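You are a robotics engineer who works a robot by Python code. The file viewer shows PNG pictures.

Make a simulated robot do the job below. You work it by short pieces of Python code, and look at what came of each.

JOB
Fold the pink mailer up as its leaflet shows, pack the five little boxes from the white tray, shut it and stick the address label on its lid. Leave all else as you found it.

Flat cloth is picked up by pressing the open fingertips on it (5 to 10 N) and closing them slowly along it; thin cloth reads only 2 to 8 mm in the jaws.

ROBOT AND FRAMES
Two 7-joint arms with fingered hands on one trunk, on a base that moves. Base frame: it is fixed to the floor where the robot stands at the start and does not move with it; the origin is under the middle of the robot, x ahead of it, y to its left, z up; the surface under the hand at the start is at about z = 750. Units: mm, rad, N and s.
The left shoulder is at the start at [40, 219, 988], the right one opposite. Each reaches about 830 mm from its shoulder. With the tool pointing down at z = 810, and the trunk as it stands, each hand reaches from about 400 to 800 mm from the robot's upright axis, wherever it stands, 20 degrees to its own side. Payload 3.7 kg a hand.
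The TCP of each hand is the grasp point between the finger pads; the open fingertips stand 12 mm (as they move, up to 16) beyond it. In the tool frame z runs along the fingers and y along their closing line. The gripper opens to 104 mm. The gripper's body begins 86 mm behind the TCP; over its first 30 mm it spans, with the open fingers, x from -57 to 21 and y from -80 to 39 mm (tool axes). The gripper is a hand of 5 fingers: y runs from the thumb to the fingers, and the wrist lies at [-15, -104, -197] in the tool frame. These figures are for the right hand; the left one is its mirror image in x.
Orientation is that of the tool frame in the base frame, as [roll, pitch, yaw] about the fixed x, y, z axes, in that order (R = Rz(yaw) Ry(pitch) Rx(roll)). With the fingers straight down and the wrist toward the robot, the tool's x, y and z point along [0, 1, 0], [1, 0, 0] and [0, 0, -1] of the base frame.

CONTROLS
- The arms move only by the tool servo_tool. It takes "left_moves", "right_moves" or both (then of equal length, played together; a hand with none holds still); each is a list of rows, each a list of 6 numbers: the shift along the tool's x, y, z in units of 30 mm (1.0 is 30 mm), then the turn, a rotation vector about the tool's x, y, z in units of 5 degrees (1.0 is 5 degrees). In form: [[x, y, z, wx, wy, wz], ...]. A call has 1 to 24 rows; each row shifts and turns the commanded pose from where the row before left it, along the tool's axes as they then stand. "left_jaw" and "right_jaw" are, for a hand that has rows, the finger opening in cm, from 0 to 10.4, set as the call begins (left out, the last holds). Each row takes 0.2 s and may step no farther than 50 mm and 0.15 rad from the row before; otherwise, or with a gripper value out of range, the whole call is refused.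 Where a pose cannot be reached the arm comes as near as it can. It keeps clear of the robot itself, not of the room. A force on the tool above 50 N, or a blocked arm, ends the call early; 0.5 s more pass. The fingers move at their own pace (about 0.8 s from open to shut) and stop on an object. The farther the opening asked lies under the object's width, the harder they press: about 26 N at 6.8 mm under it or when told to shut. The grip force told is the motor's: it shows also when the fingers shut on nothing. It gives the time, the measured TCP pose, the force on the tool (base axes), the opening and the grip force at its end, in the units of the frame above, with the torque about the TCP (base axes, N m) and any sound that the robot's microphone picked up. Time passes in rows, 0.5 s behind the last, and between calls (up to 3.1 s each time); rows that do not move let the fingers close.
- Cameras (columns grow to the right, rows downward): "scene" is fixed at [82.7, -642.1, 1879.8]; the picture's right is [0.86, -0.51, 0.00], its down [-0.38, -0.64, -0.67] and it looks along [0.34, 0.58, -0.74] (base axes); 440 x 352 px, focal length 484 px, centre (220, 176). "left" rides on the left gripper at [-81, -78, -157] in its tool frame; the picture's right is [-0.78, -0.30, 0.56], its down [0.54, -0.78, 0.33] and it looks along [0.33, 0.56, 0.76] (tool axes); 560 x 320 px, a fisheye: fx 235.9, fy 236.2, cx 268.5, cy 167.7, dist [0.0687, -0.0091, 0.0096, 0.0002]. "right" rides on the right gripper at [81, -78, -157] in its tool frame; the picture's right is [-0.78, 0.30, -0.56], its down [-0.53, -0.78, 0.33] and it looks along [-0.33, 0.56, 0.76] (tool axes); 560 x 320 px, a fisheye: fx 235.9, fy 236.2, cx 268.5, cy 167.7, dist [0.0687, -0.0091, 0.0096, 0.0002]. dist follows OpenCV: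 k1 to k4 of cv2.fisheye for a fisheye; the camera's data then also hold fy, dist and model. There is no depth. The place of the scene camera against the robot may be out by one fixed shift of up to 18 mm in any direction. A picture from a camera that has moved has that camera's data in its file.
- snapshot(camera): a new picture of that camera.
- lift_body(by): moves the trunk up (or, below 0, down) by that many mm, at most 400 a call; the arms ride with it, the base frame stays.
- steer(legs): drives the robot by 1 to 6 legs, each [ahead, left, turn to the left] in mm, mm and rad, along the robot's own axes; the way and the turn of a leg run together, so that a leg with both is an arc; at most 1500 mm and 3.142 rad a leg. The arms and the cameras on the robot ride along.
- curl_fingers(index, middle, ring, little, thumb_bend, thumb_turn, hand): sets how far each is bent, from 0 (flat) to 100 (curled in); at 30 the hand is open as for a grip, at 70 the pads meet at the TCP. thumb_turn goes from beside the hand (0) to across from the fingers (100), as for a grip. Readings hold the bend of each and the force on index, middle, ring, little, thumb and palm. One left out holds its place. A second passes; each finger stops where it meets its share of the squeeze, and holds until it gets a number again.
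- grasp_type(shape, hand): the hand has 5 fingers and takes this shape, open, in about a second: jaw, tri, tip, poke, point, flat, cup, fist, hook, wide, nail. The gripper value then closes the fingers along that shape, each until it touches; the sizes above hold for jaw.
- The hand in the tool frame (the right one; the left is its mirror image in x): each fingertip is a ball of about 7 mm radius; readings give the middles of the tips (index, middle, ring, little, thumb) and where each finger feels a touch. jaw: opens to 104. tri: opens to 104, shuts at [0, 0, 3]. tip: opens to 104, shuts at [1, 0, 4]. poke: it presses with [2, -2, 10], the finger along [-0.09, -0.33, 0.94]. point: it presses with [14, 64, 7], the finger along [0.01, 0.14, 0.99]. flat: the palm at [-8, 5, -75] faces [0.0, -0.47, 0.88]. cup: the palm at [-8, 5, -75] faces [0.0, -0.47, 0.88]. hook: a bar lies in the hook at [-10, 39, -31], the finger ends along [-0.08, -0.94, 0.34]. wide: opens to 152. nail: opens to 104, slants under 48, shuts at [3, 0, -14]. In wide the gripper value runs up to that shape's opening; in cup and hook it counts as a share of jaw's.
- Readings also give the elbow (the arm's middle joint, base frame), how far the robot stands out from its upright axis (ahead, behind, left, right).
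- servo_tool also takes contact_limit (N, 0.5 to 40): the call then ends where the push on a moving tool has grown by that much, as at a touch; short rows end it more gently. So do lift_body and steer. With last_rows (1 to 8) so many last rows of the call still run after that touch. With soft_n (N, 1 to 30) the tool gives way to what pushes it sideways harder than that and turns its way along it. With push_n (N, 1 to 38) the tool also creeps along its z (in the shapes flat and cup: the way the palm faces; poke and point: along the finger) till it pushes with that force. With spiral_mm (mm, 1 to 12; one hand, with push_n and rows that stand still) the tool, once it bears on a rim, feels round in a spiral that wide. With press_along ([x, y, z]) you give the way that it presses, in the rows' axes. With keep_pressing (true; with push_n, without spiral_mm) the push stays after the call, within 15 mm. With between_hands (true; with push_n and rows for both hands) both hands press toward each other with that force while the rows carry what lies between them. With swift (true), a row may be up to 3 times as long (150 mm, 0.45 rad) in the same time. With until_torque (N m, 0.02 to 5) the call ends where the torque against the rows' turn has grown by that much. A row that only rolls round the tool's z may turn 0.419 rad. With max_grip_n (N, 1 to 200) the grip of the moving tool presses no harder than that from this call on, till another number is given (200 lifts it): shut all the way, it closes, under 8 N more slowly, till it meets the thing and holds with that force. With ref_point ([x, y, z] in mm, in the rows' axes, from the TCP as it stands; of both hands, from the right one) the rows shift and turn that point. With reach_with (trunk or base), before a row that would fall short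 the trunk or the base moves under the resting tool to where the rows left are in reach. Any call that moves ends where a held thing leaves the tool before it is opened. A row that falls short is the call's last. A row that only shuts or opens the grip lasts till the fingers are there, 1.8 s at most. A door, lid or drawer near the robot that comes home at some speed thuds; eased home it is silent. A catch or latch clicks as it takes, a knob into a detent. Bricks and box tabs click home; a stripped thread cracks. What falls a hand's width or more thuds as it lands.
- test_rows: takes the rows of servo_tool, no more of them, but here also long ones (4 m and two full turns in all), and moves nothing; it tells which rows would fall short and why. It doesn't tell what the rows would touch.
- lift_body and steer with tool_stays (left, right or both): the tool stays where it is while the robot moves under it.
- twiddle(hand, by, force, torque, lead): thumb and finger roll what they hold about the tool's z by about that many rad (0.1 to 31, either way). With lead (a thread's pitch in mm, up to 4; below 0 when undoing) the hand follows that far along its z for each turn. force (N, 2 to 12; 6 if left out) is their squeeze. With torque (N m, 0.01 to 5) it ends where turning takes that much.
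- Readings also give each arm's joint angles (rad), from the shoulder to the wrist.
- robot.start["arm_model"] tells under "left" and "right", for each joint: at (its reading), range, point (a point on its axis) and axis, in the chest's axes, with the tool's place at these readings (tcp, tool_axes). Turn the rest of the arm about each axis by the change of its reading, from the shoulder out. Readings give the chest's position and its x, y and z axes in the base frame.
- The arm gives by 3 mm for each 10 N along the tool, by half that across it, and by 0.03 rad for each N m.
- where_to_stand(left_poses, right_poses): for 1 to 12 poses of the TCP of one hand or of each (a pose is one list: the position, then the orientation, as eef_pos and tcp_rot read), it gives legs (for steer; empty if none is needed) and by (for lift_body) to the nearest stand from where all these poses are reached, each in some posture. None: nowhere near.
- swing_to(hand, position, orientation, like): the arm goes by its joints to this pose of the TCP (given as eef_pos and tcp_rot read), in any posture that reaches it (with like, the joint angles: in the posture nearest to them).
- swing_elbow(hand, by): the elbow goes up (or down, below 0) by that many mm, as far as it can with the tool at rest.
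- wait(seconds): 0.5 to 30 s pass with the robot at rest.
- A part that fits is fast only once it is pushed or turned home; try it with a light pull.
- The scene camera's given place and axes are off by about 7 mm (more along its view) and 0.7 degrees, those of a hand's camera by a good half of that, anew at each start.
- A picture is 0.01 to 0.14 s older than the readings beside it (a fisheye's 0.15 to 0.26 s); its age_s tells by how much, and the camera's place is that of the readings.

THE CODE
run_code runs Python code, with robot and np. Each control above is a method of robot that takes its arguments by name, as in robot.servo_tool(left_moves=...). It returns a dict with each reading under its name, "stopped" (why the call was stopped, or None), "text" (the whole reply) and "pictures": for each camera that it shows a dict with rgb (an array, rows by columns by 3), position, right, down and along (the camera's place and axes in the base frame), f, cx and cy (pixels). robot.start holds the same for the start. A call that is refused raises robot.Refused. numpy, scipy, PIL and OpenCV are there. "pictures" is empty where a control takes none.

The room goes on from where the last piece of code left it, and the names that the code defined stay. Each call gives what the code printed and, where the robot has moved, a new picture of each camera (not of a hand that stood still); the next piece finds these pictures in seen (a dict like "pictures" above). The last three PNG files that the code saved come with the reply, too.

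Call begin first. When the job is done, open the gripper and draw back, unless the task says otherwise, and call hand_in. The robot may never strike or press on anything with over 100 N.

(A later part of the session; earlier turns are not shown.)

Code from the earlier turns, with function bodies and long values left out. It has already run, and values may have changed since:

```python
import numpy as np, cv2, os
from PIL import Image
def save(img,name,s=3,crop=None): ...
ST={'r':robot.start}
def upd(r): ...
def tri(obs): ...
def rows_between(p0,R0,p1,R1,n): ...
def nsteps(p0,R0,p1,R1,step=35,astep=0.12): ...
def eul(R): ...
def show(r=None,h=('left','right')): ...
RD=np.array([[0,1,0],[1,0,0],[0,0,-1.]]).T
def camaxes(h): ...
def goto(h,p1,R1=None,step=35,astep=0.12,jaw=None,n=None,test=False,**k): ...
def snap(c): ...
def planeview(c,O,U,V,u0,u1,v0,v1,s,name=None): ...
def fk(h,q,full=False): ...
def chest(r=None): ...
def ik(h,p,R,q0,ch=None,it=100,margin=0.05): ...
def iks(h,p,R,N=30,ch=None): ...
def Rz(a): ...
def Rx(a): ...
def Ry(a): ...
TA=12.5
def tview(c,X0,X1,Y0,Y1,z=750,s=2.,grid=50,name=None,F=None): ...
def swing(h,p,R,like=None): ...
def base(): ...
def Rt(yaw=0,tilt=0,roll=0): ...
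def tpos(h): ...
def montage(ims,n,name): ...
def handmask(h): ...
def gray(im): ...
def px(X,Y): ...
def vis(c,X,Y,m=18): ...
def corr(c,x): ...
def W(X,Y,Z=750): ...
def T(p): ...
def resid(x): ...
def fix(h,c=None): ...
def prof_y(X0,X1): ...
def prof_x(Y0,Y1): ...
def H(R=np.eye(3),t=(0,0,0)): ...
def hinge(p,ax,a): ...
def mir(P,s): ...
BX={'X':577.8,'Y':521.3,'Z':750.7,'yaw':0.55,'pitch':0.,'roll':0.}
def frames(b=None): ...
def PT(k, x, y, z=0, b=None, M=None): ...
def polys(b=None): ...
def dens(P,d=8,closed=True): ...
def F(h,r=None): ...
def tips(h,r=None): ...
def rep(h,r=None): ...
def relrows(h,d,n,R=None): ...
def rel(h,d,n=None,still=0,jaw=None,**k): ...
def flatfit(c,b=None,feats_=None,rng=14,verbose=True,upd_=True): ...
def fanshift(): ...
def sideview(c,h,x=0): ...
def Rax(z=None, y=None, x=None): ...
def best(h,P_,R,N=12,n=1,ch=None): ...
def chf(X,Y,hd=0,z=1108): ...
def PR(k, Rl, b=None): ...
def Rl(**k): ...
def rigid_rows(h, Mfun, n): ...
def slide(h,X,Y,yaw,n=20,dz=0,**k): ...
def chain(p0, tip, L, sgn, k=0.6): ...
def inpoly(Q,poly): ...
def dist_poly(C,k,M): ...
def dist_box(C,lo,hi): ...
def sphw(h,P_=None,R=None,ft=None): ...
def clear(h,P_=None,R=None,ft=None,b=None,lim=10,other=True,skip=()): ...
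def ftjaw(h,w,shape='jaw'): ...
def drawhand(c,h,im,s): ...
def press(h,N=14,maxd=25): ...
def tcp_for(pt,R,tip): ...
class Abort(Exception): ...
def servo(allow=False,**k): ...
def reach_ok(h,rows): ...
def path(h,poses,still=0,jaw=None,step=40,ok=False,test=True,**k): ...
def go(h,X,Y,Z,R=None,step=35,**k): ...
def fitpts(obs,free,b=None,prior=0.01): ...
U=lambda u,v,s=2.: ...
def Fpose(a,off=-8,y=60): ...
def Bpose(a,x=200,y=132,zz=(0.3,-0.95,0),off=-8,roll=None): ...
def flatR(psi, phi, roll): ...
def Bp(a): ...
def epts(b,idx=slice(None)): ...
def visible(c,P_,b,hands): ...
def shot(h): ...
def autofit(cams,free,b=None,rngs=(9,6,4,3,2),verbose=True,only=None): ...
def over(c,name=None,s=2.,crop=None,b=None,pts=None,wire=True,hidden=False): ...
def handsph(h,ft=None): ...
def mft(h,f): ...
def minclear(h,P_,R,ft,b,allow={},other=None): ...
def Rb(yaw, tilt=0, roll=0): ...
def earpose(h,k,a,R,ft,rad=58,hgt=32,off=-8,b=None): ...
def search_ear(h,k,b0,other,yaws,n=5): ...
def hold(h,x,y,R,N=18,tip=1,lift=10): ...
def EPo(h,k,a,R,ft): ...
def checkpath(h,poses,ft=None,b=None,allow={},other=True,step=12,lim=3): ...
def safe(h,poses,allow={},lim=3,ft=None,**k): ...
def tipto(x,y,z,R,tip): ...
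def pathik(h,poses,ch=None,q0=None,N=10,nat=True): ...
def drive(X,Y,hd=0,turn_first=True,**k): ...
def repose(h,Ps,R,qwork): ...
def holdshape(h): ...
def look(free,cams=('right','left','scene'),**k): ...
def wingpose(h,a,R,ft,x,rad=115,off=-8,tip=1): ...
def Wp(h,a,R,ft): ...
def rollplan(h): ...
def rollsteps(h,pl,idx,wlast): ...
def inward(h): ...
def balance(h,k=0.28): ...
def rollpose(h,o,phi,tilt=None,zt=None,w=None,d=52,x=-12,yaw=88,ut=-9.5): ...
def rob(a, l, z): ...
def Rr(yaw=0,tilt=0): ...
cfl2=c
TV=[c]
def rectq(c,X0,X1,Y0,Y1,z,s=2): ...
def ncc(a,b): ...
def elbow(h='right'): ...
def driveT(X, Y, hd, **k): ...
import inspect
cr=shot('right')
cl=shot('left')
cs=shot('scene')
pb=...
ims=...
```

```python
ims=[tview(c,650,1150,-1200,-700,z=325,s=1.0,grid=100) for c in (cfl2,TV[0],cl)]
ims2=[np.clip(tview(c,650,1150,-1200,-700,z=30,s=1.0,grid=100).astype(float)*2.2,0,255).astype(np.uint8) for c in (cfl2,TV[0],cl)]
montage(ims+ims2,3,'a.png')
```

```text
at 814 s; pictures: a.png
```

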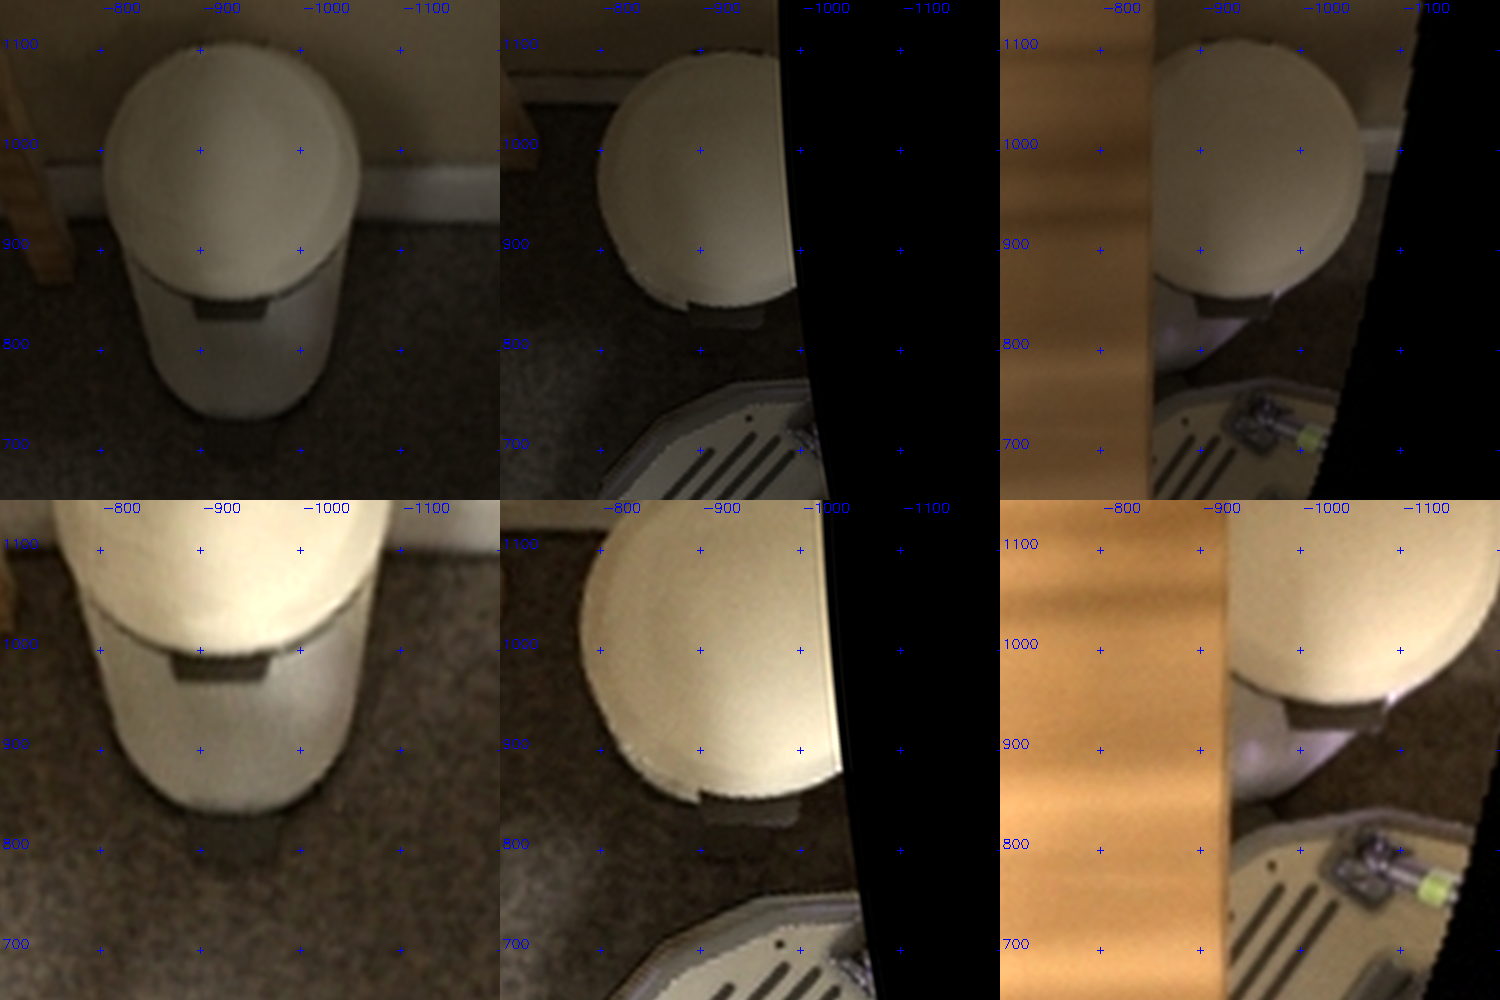

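```python
def hoverview(h='right',z=770,half=110,name='a.png',ctr=None,s=4):
    c=shot(h); p=tpos(h) if ctr is None else ctr
    X0,X1,Y0,Y1=p[0]-half,p[0]+half,p[1]-half,p[1]+half
    im=tview(c,X0,X1,Y0,Y1,z=z,s=s,grid=20)
    for i,t in enumerate(tips(h)):
        cv2.circle(im,(int((Y1-t[1])*s),int((X1-t[0])*s)),int(7*s),(255,255,0) if i in(0,1,4) else (255,0,0),1)
    q=tpos(h); cv2.drawMarker(im,(int((Y1-q[1])*s),int((X1-q[0])*s)),(0,255,0),cv2.MARKER_CROSS,21,1)
    Image.fromarray(im).save(name); return c
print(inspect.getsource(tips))
r=upd(robot.lift_body(by=-55,tool_stays='right')); print(r['stopped']); rep('right'); print(elbow('right'), elbow('left'))
r=upd(robot.grasp_type(shape='tri',hand='right'))
go('right',1040,-530,900,Rt(10,0),jaw=6.4); print(elbow())
go('right',1049,-512,830,Rt(-9,0),jaw=6.4,still=2); print(elbow()); rep('right'); print(tips('right')); print(np.round(ST['r']['right_joints'],2) if 'right_joints' in ST['r'] else ST['r'].keys())
c=hoverview()
```

```text
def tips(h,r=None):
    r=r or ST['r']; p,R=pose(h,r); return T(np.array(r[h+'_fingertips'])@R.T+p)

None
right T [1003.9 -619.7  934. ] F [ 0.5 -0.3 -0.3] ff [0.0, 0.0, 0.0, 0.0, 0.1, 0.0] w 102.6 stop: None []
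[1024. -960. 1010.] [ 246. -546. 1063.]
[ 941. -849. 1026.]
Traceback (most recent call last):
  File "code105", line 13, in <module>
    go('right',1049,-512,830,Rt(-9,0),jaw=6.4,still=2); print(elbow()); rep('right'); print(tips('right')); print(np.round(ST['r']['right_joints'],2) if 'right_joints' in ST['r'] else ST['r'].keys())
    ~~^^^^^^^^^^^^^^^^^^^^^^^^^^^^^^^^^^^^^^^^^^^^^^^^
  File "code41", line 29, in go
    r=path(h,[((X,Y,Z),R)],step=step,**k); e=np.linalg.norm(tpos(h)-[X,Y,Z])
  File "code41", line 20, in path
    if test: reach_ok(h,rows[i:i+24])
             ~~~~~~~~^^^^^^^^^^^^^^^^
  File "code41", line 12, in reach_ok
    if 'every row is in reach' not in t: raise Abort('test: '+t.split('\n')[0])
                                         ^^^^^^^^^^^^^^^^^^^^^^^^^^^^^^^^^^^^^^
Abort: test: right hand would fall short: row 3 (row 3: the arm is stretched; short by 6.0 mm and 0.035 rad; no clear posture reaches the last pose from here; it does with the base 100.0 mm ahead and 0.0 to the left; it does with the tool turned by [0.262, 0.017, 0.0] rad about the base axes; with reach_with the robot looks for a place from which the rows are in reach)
at 818 s; pictures: scene, right, left
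```

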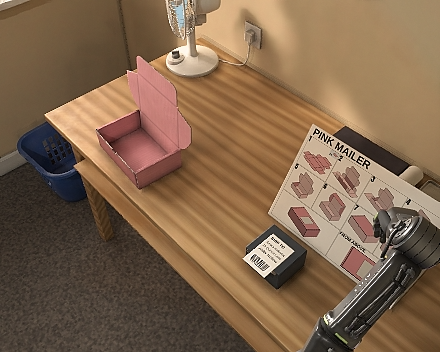

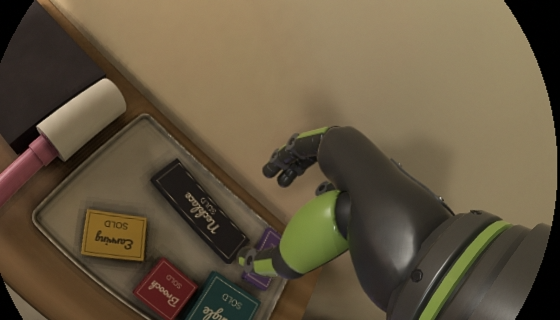

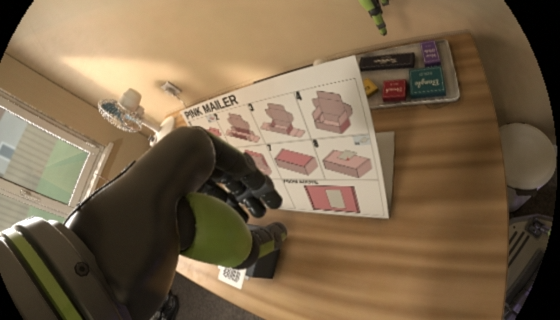

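```python
go('right',1030,-560,900,Rt(15,0))
drive(514,-1002,67,turn_first=False,tool_stays='right'); rep('right'); print(elbow('right'),elbow('left'), tpos('left'))
go('right',1045,-520,880,Rt(-9,0),jaw=6.4); print(elbow())
go('right',1049,-512,830,Rt(-9,0),jaw=6.4,still=2); print(elbow()); rep('right'); print(np.round(tips('right'))); print(ST['r'].keys())
c=hoverview()
```

```text
base [ 511.2 -998.3   66.9] None
right T [1033.4 -558.8  899.5] F [-0.1 -0.9  0.1] ff [0.0, 0.0, 0.0, 0.1, 0.0, 0.1] w 63.8 stop: None []
[ 990. -877. 1005.] [ 134. -622. 1061.] [ 443.8 -501.1 1072.2]
[ 934. -805. 1016.]
[ 919. -803.  993.]
right T [1047.9 -509.9  829. ] F [ 0.1  0.3 -0.1] ff [0.0, 0.0, 0.0, 0.1, 0.1, 0.1] w 63.8 stop: None []
[[1087. -508.  825.]
 [1085. -525.  825.]
 [1037. -534.  884.]
 [1034. -545.  890.]
 [1008. -503.  826.]]
dict_keys(['stopped', 'text', 'time', 'left_eef_pos', 'left_tcp_rot', 'left_contact_force', 'left_mean force', 'left_wrist_torque', 'left_width', 'left_finger_force', 'left_shape', 'left_bend', 'left_finger forces', 'left_fingertips', 'left_joint angles', 'left_elbow', 'right_eef_pos', 'right_tcp_rot', 'right_contact_force', 'right_mean force', 'right_wrist_torque', 'right_width', 'right_finger_force', 'right_shape', 'right_bend', 'right_finger forces', 'right_fingertips', 'right_joint angles', 'right_elbow', "right joints allow a turn about the tool's z of", 'trunk travel left (down, up)', 'robot x, y, heading', 'stands out', 'chest position', 'chest axes', 'stops so far', 'pictures'])
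at 825 s; pictures: scene, right, left, a.png
```

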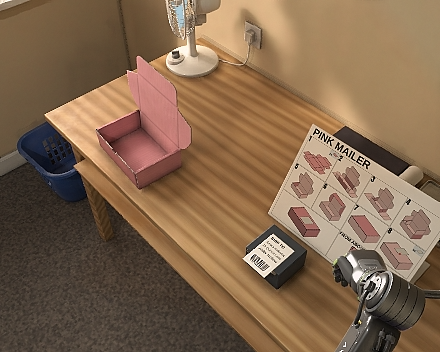

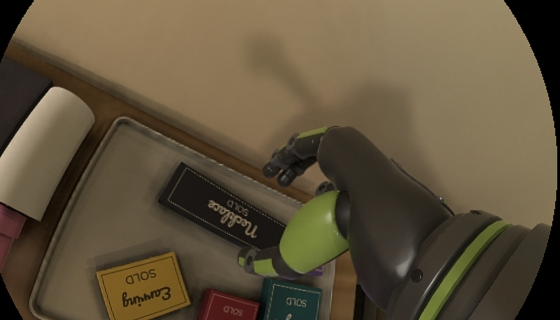

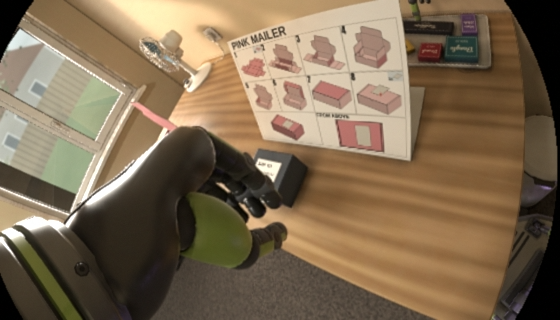

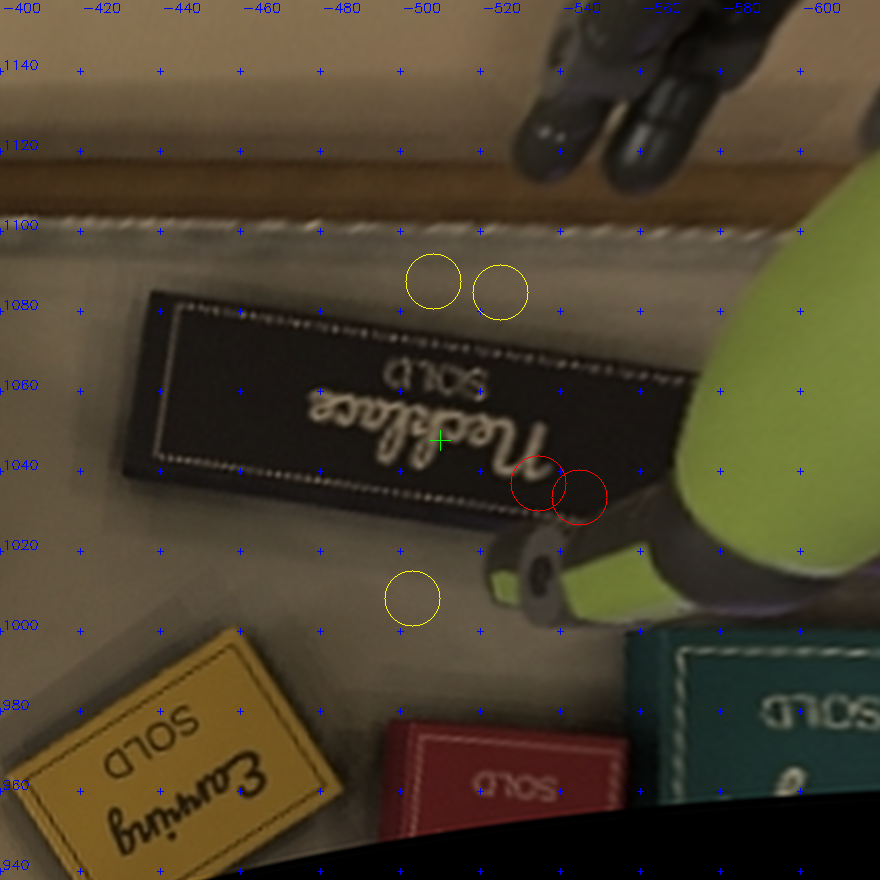

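```python
go('right',1052,-508,800,Rt(-9,0),jaw=6.0)
go('right',1052,-508,766,Rt(-9,0),contact_limit=4,ok=True,step=12); rep('right'); print(np.round(tips('right')))
r=servo(right_moves=[[0]*6]*6,right_jaw=2.5,max_grip_n=12); rep('right'); print(np.round(tips('right')), r['right_finger_force'])
c0=shot('right')
rel('right',[0,0,40],n=4,still=2); rep('right')
c1=shot('right')
montage([cv2.resize(x['rgb'],(840,480)) for x in (c0,c1)],2,'a.png')
```

```text
right T [1051.2 -506.9  766. ] F [-0.4  0.5  0.3] ff [0.0, 0.0, 0.0, 0.0, 0.0, 0.0] w 59.3 stop: None []
[[1089. -503.  761.]
 [1087. -522.  761.]
 [1041. -532.  821.]
 [1038. -540.  828.]
 [1014. -500.  763.]]
right T [1051.3 -507.2  766.3] F [ 0.1  0.  -0. ] ff [5.4, 5.6, 0.1, 0.1, 11.1, 0.1] w 38.7 stop: None []
[[1080. -502.  762.]
 [1077. -520.  762.]
 [1042. -531.  831.]
 [1040. -543.  836.]
 [1024. -503.  763.]] 12.0
right T [1051.8 -506.2  806.8] F [ 0.1 -0.2 -0.7] ff [5.3, 5.6, 0.1, 0.0, 10.7, 0.1] w 38.7 stop: None []
at 831 s; pictures: scene, right, a.png
```

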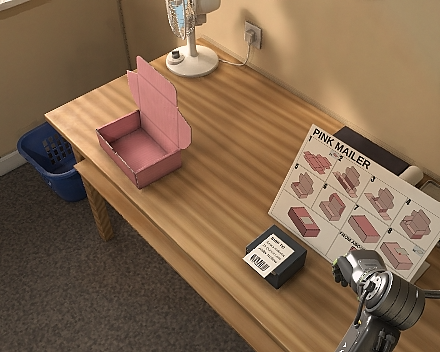

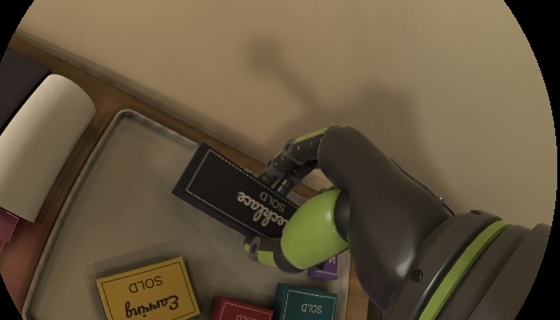

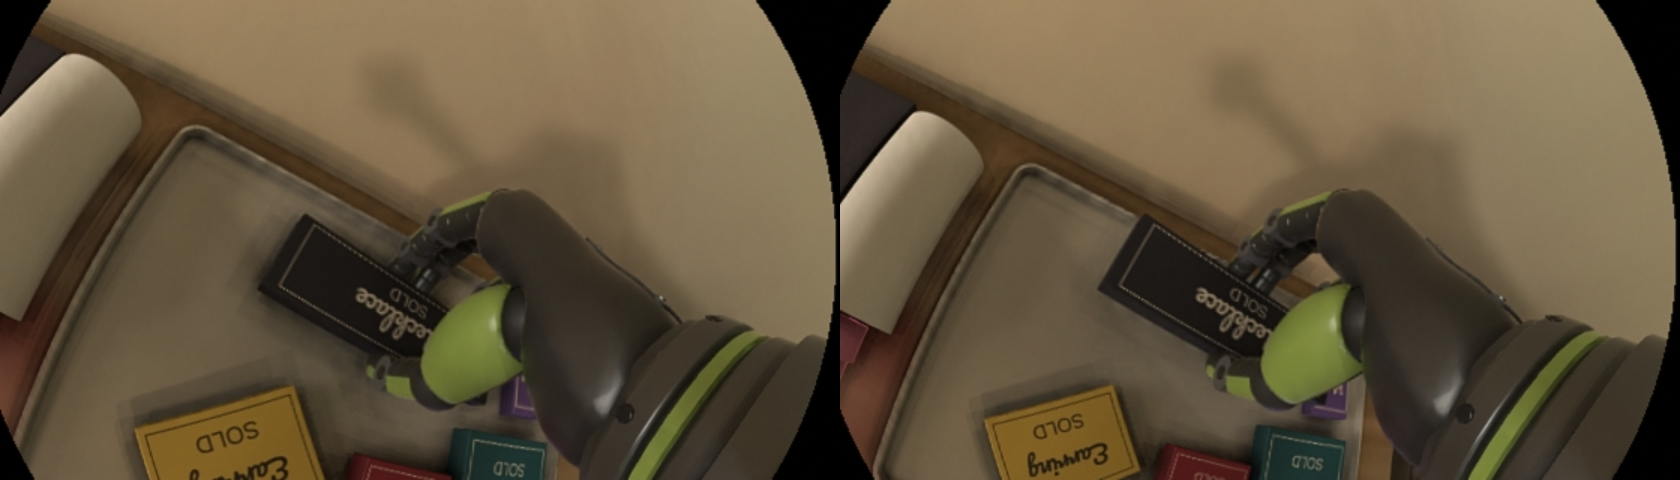

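```python
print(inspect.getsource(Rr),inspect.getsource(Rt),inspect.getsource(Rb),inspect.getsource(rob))
def chz(): return ST['r']['chest position'][2]
def stand(a=515,l=-150):
    y=np.radians(BX['yaw']); return (BX['X']-a*np.cos(y)+l*np.sin(y), BX['Y']-a*np.sin(y)-l*np.cos(y), BX['yaw'])
print(stand(), chz())
go('right',1030,-560,900,Rt(10,0),step=25); print(elbow())
go('right',960,-620,1000,Rt(40,0),step=25); print(elbow())
r=upd(robot.lift_body(by=55)); print(chz())
go('right',*rob(450,-150,1110),Rr(0,0),step=25); rep('right'); print(elbow('right'),elbow('left'),tpos('left'))
```

```text
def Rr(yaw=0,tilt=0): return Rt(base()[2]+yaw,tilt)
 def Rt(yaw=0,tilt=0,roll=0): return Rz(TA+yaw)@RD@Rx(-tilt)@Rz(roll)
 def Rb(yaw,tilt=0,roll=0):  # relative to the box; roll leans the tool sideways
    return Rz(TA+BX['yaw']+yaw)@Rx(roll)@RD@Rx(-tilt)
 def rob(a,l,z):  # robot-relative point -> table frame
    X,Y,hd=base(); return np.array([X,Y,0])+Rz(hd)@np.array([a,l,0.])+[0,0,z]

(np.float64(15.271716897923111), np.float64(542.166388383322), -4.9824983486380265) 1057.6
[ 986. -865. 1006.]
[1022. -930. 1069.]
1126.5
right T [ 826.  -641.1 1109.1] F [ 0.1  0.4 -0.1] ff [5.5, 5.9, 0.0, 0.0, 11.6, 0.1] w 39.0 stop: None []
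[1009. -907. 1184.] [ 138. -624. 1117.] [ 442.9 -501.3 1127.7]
at 837 s; pictures: scene, right, left
```

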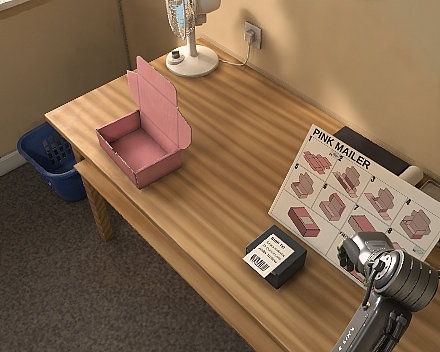

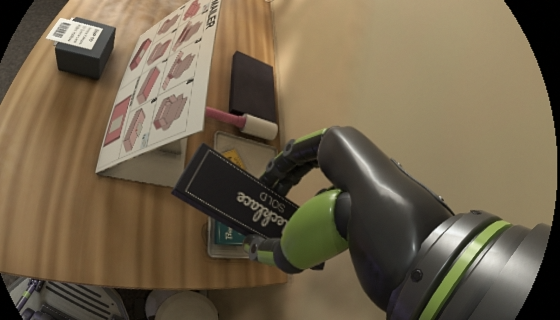

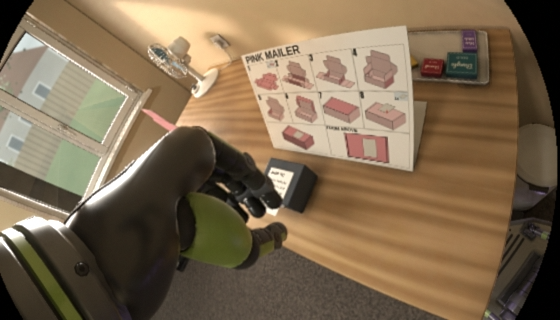

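```python
def held(h='right'):
    r=ST['r']; print('held w',round(r[h+'_width'],1),np.round(r[h+'_finger forces'],1))
def to_mailer(a=515,l=-150):
    drive(470,-1010,48,turn_first=False); held()
    drive(150,-1010,30); held()
    drive(-50,-724,0,turn_first=False); held()
    X,Y,hd=stand(a,l)
    drive(X-15,Y,hd,turn_first=False); held()
to_mailer(515,-120)
cs_=look(['X','Y','yaw'],cams=('scene','right','left')); print({k:round(float(BX[k]),1) for k in ('X','Y','yaw','B','lid')})
montage([cv2.resize(over(c,s=1.5),(840,480)) for c in cs_[1:]],2,'a.png')
```

```text
base [  469.  -1011.6    47.8] None
held w 38.5 [ 5.2  5.6  0.   0.  10.7  0.1]
base [  156.6 -1005.4    29.7] None
held w 38.5 [ 5.7  5.8  0.   0.1 11.5  0. ]
base [ -51.8 -723.7   -0. ] None
held w 38.8 [ 5.5  5.6  0.1  0.1 11.   0. ]
base [-38.9 501.6  -1.6] None
held w 38.8 [ 5.4  5.6  0.   0.  11.2  0. ]
fit X=516.3 Y=347.9 yaw=-5.0 n [481, 478, 560] med 0.41
{'X': 516.3, 'Y': 347.9, 'yaw': -5.0, 'B': 87.3, 'lid': 0.0}
at 855 s; pictures: scene, right, left, a.png
```

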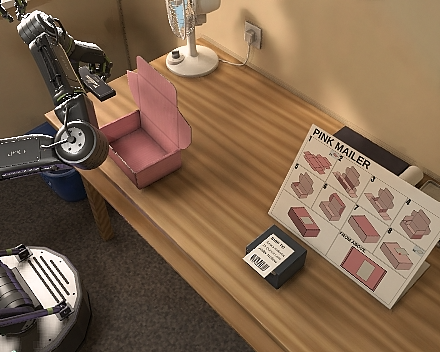

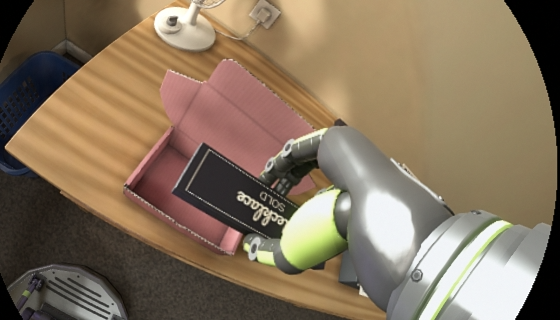

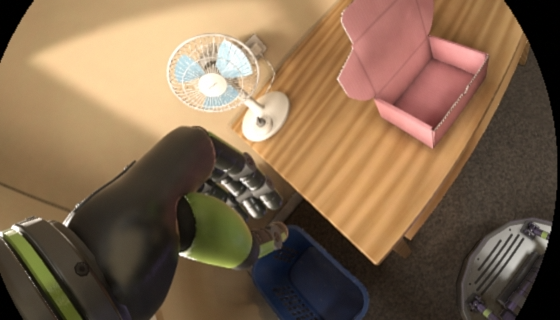

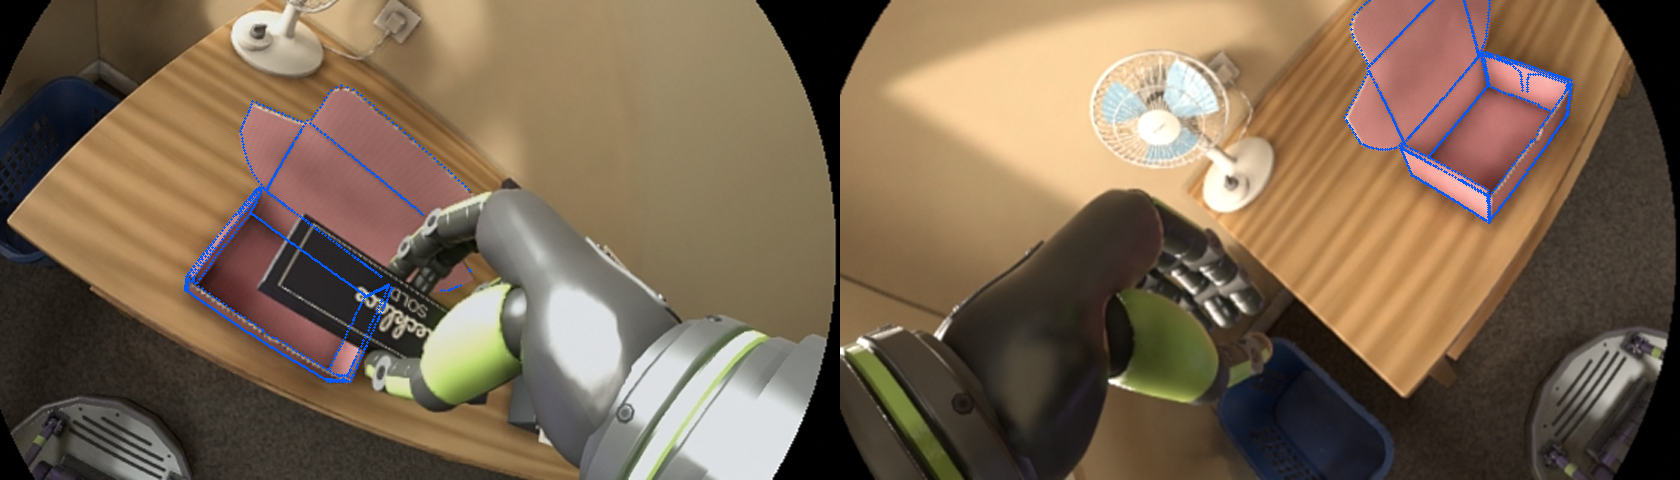

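```python
X,Y,hd=stand(515,-120); drive(X,Y,hd)
print(np.round(ST['r']['right_fingertips'],1))
def PB(x,y,z): return PT('base',x,y,z) if 'base' in frames(BX) else None
print(frames(BX).keys())
```

```text
base [ 15.5 511.8  -5.1] None
[[  9.5  26.2   3.6]
 [ -8.3  26.3   4.3]
 [-25.   -4.1 -66.3]
 [-37.3  -5.  -70.8]
 [  0.4 -27.9   2.7]]
dict_keys(['base', 'F', 'B', 'lid', 'tuck', 'eFL', 'eBL', 'oL', 'sL', 'iL', 'fL', 'eFR', 'eBR', 'oR', 'sR', 'iR', 'fR'])
at 857 s; pictures: scene, right, left
```

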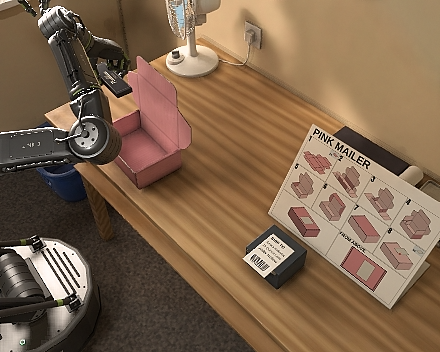

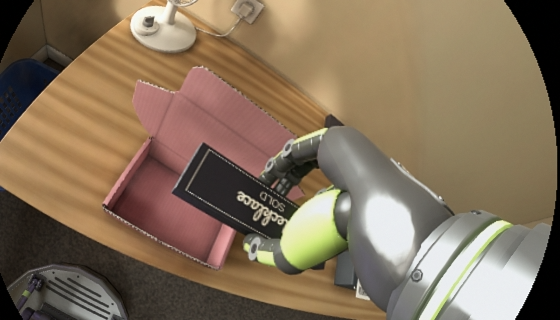

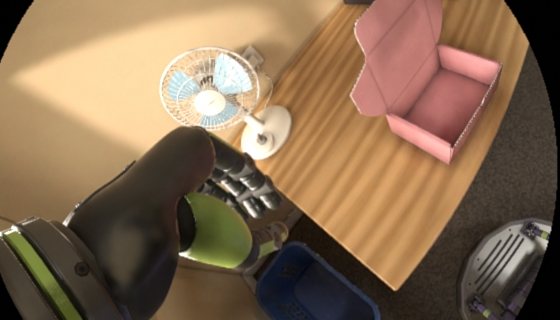

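```python
def PB(x,y,z):
    return np.array([BX['X'],BX['Y'],0])+Rz(BX['yaw'])@np.array([x,y,0.])+[0,0,z]
for x in (10,15,20,25,30,35):
    print(x, clear('right',PB(x,0,766),Rb(0),ftjaw('right',50,'tri'),lim=20,skip=('base','table')))
N_,C,r_=handsph('right',ftjaw('right',50,'tri'))
print(C[np.argsort(-(C[:,1]+r_))[:4]],r_[np.argsort(-(C[:,1]+r_))[:4]])
```

```text
10 [('B', 'middle1', 12)]
15 [('B', 'middle1', 7), ('lid', 'middle1', 16)]
20 [('B', 'middle1', 2), ('lid', 'middle1', 11)]
25 [('B', 'middle1', -3), ('lid', 'middle1', 6)]
30 [('B', 'middle1', -8), ('lid', 'middle1', 2)]
35 [('B', 'middle1', -10), ('lid', 'middle1', -3)]
[[-10.   49.5 -37.3]
 [-10.   49.5 -37.3]
 [ -9.8  47.9 -30.7]
 [-10.1  46.9 -43.1]] [9.  9.  8.8 9.3]
at 857 s; pictures: none, as the robot has not moved
```

```python
safe('right',[(PB(-30,0,1080),Rb(0)),(PB(0,0,900),Rb(0)),(PB(12,0,840),Rb(0))],step=30,still=1); rep('right')
c=shot('right'); over(c,'a.png',2)
```

```text
right T [527.4 345.6 840.3] F [ 0.  -0.9  0.6] ff [5.2, 5.5, 0.0, 0.0, 10.8, 0.0] w 39.9 stop: None []
at 860 s; pictures: scene, right, a.png
```

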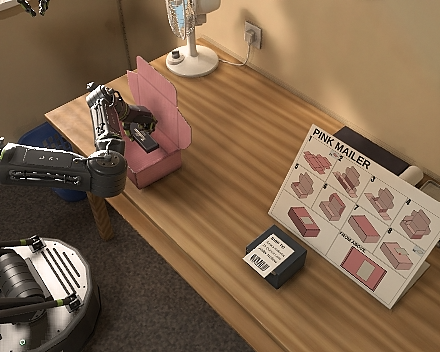

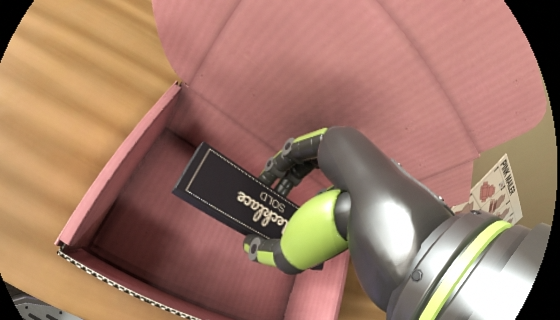

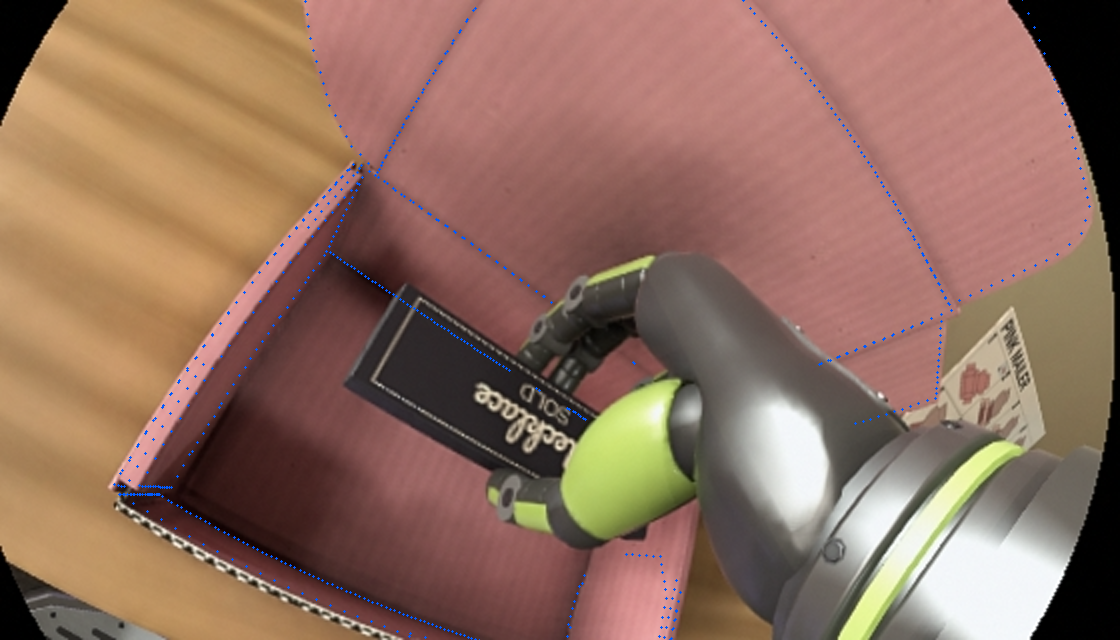

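```python
go('right',*PB(13,2,785),Rb(0),step=15)
go('right',*PB(13,2,758),Rb(0),step=4,contact_limit=2.5,ok=True); rep('right')
r=servo(right_moves=[[0]*6]*4,right_jaw=5.2); rep('right')
c0=shot('right')
go('right',*PB(10,2,860),Rb(0),step=15)
go('right',*PB(-30,0,960),Rb(0),step=30,still=1)
cs_=look(['X','Y','yaw'],cams=('scene','right'))
def boxview(c,z=772,name=None,s=3):
    return tview(c,-100,100,-140,140,z=z,s=s,grid=20,F=lambda x,y,z:W(*PB(x,y,z)),name=name)
boxview(cs_[1],name='a.png');
```

```text
STOPPED stopped in row 8 (right hand): the force on the tool changed by as much as was asked; the 
right T [529.9 347.7 765.1] F [0.4 0.1 0.6] ff [5.2, 5.5, 0.0, 0.1, 11.1, 0.0] w 39.9 stop: stopped in row 8 (right hand): the force on the tool changed by as much as was asked; the commanded pose now lies on the row's line, as far along as the tool got []
right T [530.  347.5 764.8] F [ 0.  -0.   0.2] ff [0.0, 0.1, 0.0, 0.0, 0.1, 0.1] w 52.1 stop: None []
fit X=516.6 Y=347.4 yaw=-5.5 n [482, 458] med 0.44
at 868 s; pictures: scene, right, a.png
```

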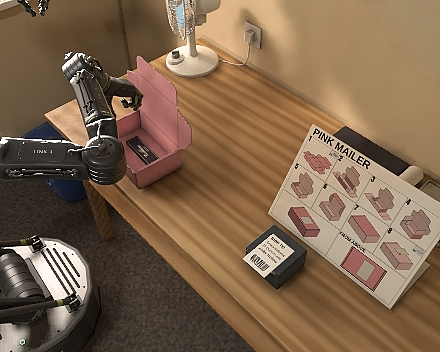

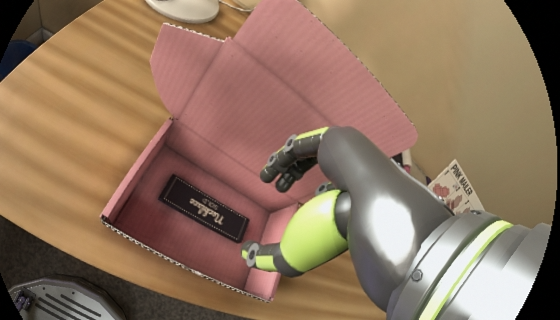

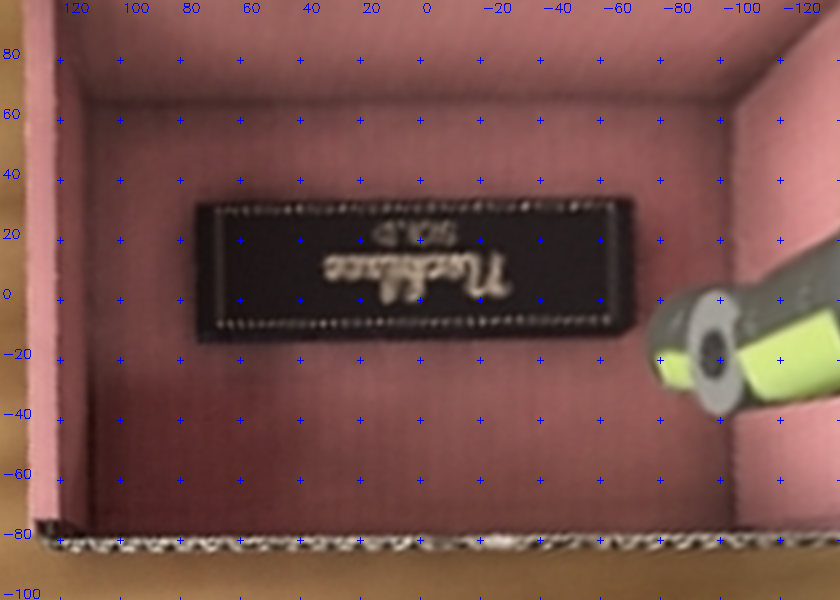

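```python
def carry():
    go('right',*rob(450,-150,1110),Rr(0,0),step=30)
def to_tray(X=508,Y=-1002,hd=62):
    drive(-50,-724,0,turn_first=False)
    drive(150,-1010,30)
    drive(470,-1010,48,turn_first=False)
    drive(X,Y,hd,turn_first=False)
def RLn(yaw,roll=0): return Rz(TA+yaw)@Rx(roll)@RD
safe('right',[(PB(-50,0,1090),Rb(0))]); carry()
to_tray(); print(elbow('right'),chz())
for hd in (50,55,62):
  for cz in (1060,1110):
    print(hd,cz,pathik('right',[((1000,-630,950),RLn(70,0)),((1050,-627,830),RLn(92,-6)),((1053,-627,766),RLn(92,-6))],ch=chf(508,-1002,hd,cz),q0=ST['r']['right_joint angles']))
```

```text
base [ -28.5 -733.3    2.4] None
base [  141.4 -1010.4    28.8] None
base [  465.4 -1022.2    48.4] None
base [ 506.6 -997.4   61.9] None
[1013. -949. 1188.] 1132.1
50 1060 (0.7, [1.55, 0.61, -1.25, 1.48, 1.21, -1.31, 0.5], [1.24, 0.6, -1.31, 1.2, 1.31, -0.89, -0.2])
50 1110 (0.79, [1.46, 0.63, -1.29, 1.51, 1.15, -1.22, 0.54], [1.18, 0.57, -1.35, 1.13, 1.32, -0.78, -0.25])
55 1060 (0.68, [1.54, 0.74, -1.24, 1.58, 1.21, -1.33, 0.55], [1.22, 0.75, -1.31, 1.32, 1.29, -0.88, -0.13])
55 1110 (0.77, [1.45, 0.77, -1.27, 1.61, 1.14, -1.24, 0.58], [1.16, 0.72, -1.35, 1.24, 1.29, -0.77, -0.16])
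62 1060 (0.65, [1.52, 0.94, -1.21, 1.7, 1.21, -1.35, 0.6], [1.19, 0.96, -1.31, 1.46, 1.28, -0.85, -0.05])
62 1110 (0.76, [1.42, 0.96, -1.25, 1.73, 1.14, -1.25, 0.63], [1.13, 0.92, -1.36, 1.39, 1.27, -0.73, -0.06])
at 887 s; pictures: scene, right, left
```

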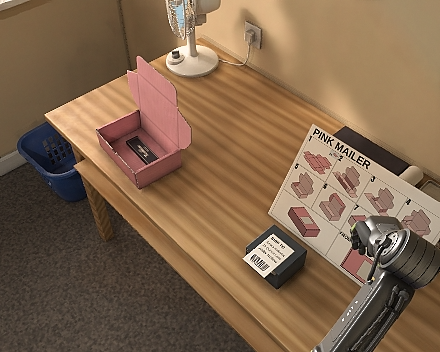

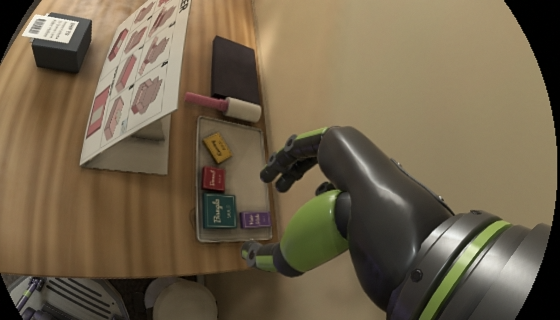

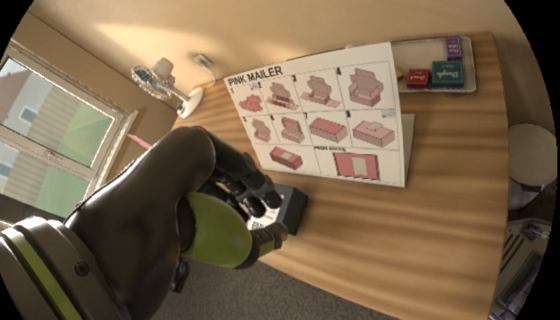

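```python
for hd in (42,50,55,62):
    ch_=chf(505,-1002,hd,1120)
    for P_,R in [((1000,-630,950),RLn(70,0)),((1050,-627,830),RLn(92,-6)),((1053,-627,766),RLn(92,-6))]:
        s_=iks('right',W(*P_),R,N=8,ch=ch_)
        print(hd,P_,[(round(m,2),np.round(T(el)).tolist()) for m,q,el in s_[:2]])
```

```text
42 (1000, -630, 950) [(np.float64(0.6), [952.0, -1000.0, 1028.0]), (np.float64(0.37), [978.0, -1027.0, 1151.0])]
42 (1050, -627, 830) [(np.float64(0.56), [913.0, -985.0, 966.0]), (np.float64(0.41), [910.0, -982.0, 964.0])]
42 (1053, -627, 766) [(np.float64(0.45), [883.0, -971.0, 941.0]), (np.float64(0.39), [885.0, -973.0, 941.0])]
50 (1000, -630, 950) [(np.float64(0.5), [967.0, -989.0, 1003.0]), (np.float64(0.47), [1004.0, -1026.0, 1147.0])]
50 (1050, -627, 830) [(np.float64(0.67), [920.0, -979.0, 935.0]), (np.float64(0.35), [921.0, -980.0, 935.0])]
50 (1053, -627, 766) [(np.float64(0.55), [882.0, -965.0, 907.0]), (np.float64(0.3), [886.0, -968.0, 908.0])]
55 (1000, -630, 950) [(np.float64(0.51), [1018.0, -1024.0, 1142.0]), (np.float64(0.43), [972.0, -979.0, 987.0])]
55 (1050, -627, 830) [(np.float64(0.61), [919.0, -971.0, 917.0]), (np.float64(0.36), [918.0, -970.0, 917.0])]
55 (1053, -627, 766) [(np.float64(0.6), [880.0, -959.0, 891.0]), (np.float64(0.26), [884.0, -962.0, 892.0])]
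62 (1000, -630, 950) [(np.float64(0.55), [1033.0, -1021.0, 1133.0]), (np.float64(0.34), [976.0, -965.0, 967.0])]
62 (1050, -627, 830) [(np.float64(0.52), [916.0, -959.0, 897.0]), (np.float64(0.33), [912.0, -956.0, 896.0])]
62 (1053, -627, 766) [(np.float64(0.61), [873.0, -946.0, 872.0]), (np.float64(0.21), [875.0, -948.0, 872.0])]
at 887 s; pictures: none, as the robot has not moved
```

```python
go('right',920,-640,1030,RLn(65,0),step=30); print(elbow())
go('right',1000,-630,930,RLn(75,-3),step=30); print(elbow())
go('right',1040,-627,830,RLn(92,-6),step=25,jaw=5.6,still=2); print(elbow()); rep('right')
print(clear('right',lim=60,other=False))
c=hoverview()
```

```text
[1026. -981. 1133.]
[ 1035. -1020.  1091.]
[ 1027. -1025.  1063.]
right T [1040.  -624.   830.6] F [0.2 0.1 0.1] ff [0.0, 0.0, 0.0, 0.0, 0.0, 0.0] w 55.2 stop: None []
[('wall', 'palm', 47)]
at 892 s; pictures: scene, right, a.png
```

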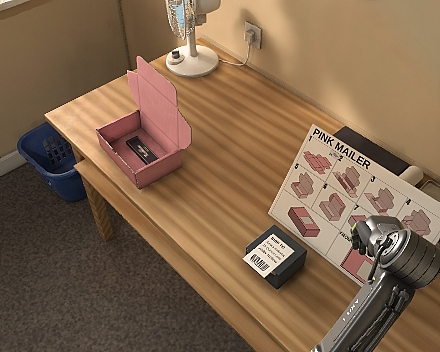

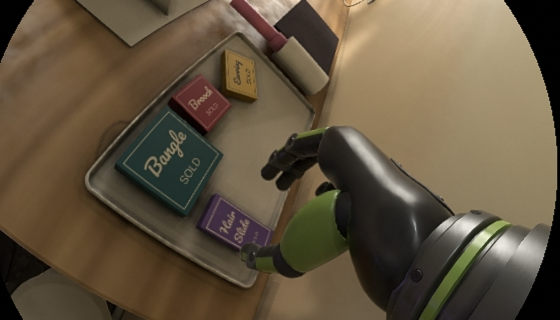

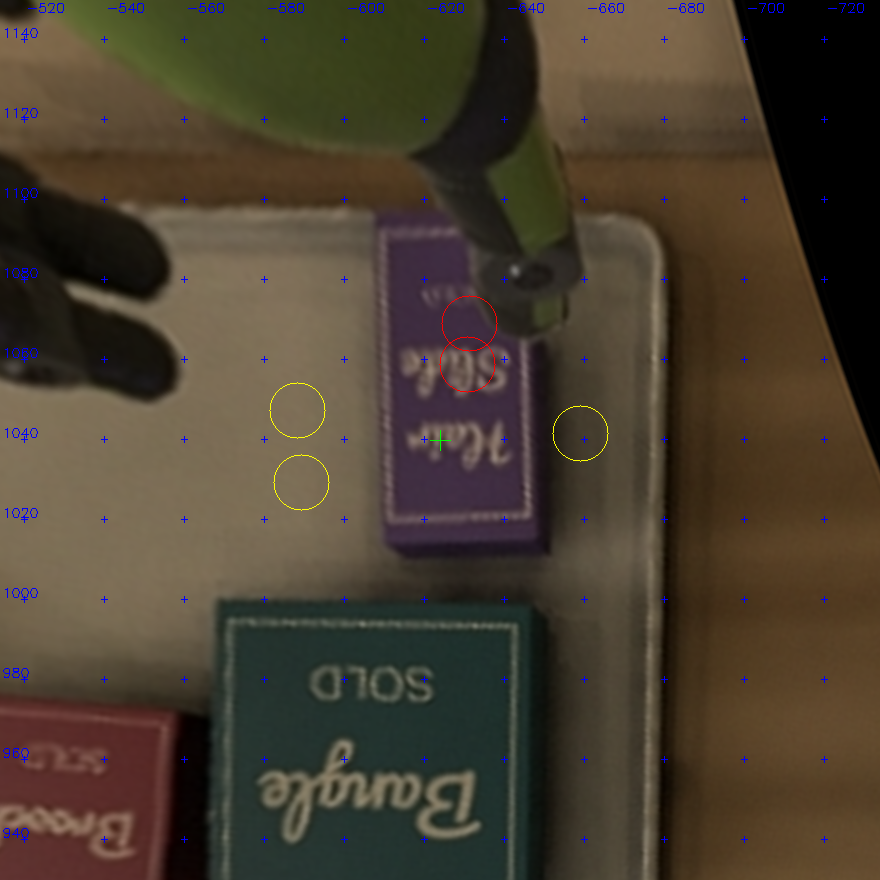

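```python
def pick(X,Y,R,jaw,wshut,z=766,N=12):
    go('right',X,Y,800,R,jaw=jaw,step=15,still=2)
    e=tpos('right')[:2]-[X,Y]; X-=e[0]; Y-=e[1]
    r=go('right',X,Y,z,R,contact_limit=4,ok=True,step=12); rep('right'); print(np.round(tips('right')[[0,1,4]]))
    if r['stopped']: raise Abort('touched early')
    r=servo(right_moves=[[0]*6]*6,right_jaw=wshut,max_grip_n=N); rep('right')
    c0=shot('right')
    rel('right',[0,0,40],n=4,still=2); rep('right')
    c1=shot('right')
    montage([cv2.resize(x['rgb'],(840,480)) for x in (c0,c1)],2,'a.png')
pick(1053,-627,RLn(92,-6),5.0,1.8,z=766.5); print(elbow())
```

```text
right T [1054.4 -624.9  767.9] F [ 0.1 -0.2 -0.2] ff [0.2, 0.0, 0.0, 0.0, 0.0, 0.1] w 49.7 stop: None []
[[1044. -594.  763.]
 [1062. -592.  764.]
 [1056. -659.  765.]]
right T [1054.2 -624.8  767.8] F [0.1 0.4 0.3] ff [5.6, 5.9, 0.0, 0.0, 11.2, 0.0] w 34.9 stop: None []
right T [1055.2 -624.6  805.2] F [-0.2 -0.1 -0.3] ff [5.4, 5.8, 0.1, 0.0, 11.2, 0.0] w 34.9 stop: None []
[ 1023. -1020.  1054.]
at 897 s; pictures: scene, right, a.png
```

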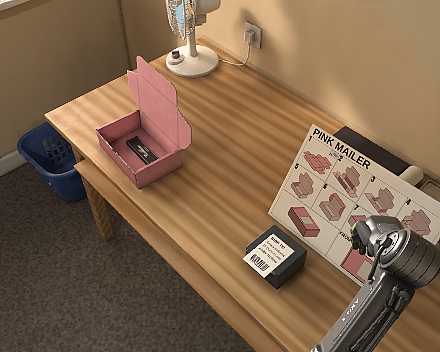

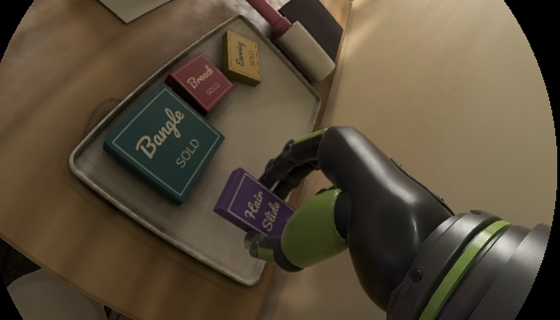

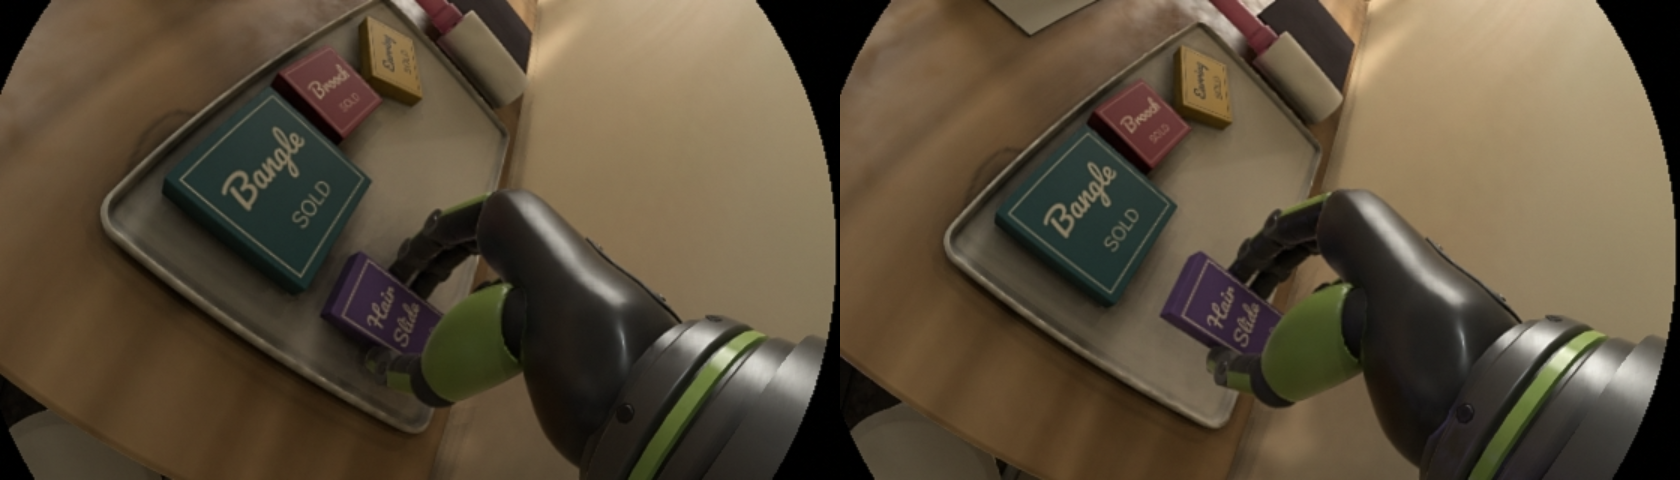

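```python
def to_mailer(a=515,l=-120):
    drive(470,-1010,48,turn_first=False)
    drive(150,-1010,30)
    drive(-50,-724,0,turn_first=False)
    X,Y,hd=stand(a,l)
    drive(X-10,Y,hd,turn_first=False); held()
    if np.hypot(*(base()[:2]-[X,Y]))>15 or abs(base()[2]-hd)>2: drive(X,Y,hd)
go('right',1000,-630,930,RLn(75,-3),step=25); print(elbow())
go('right',920,-640,1030,RLn(65,0),step=30); carry(); held()
to_mailer()
cs_=look(['X','Y','yaw'],cams=('scene','right','left'))
safe('right',[(PB(-30,10,1080),Rb(0,0,-3)),(PB(0,30,900),Rb(0,0,-6)),(PB(11,32,830),Rb(0,0,-6))],step=30,still=2); rep('right')
c=shot('right'); over(c,'a.png',2);
```

```text
[ 1032. -1019.  1090.]
held w 34.7 [ 5.4  5.6  0.   0.  11.   0. ]
base [  471.7 -1009.9    47.7] None
base [  144.7 -1007.9    29.6] None
base [ -50.8 -724.8    1. ] None
base [ 40.4 474.2  -8.3] None
held w 34.3 [ 6.4  5.2  0.   0.  11.6  0.1]
base [ 12.2 514.6  -5.2] None
fit X=516.5 Y=348.5 yaw=-5.1 n [486, 532, 562] med 0.40
right T [529.8 378.  830.1] F [ 0.2 -0.1 -0.2] ff [6.3, 5.6, 0.0, 0.1, 11.8, 0.0] w 34.0 stop: None []
at 924 s; pictures: scene, right, left, a.png
```

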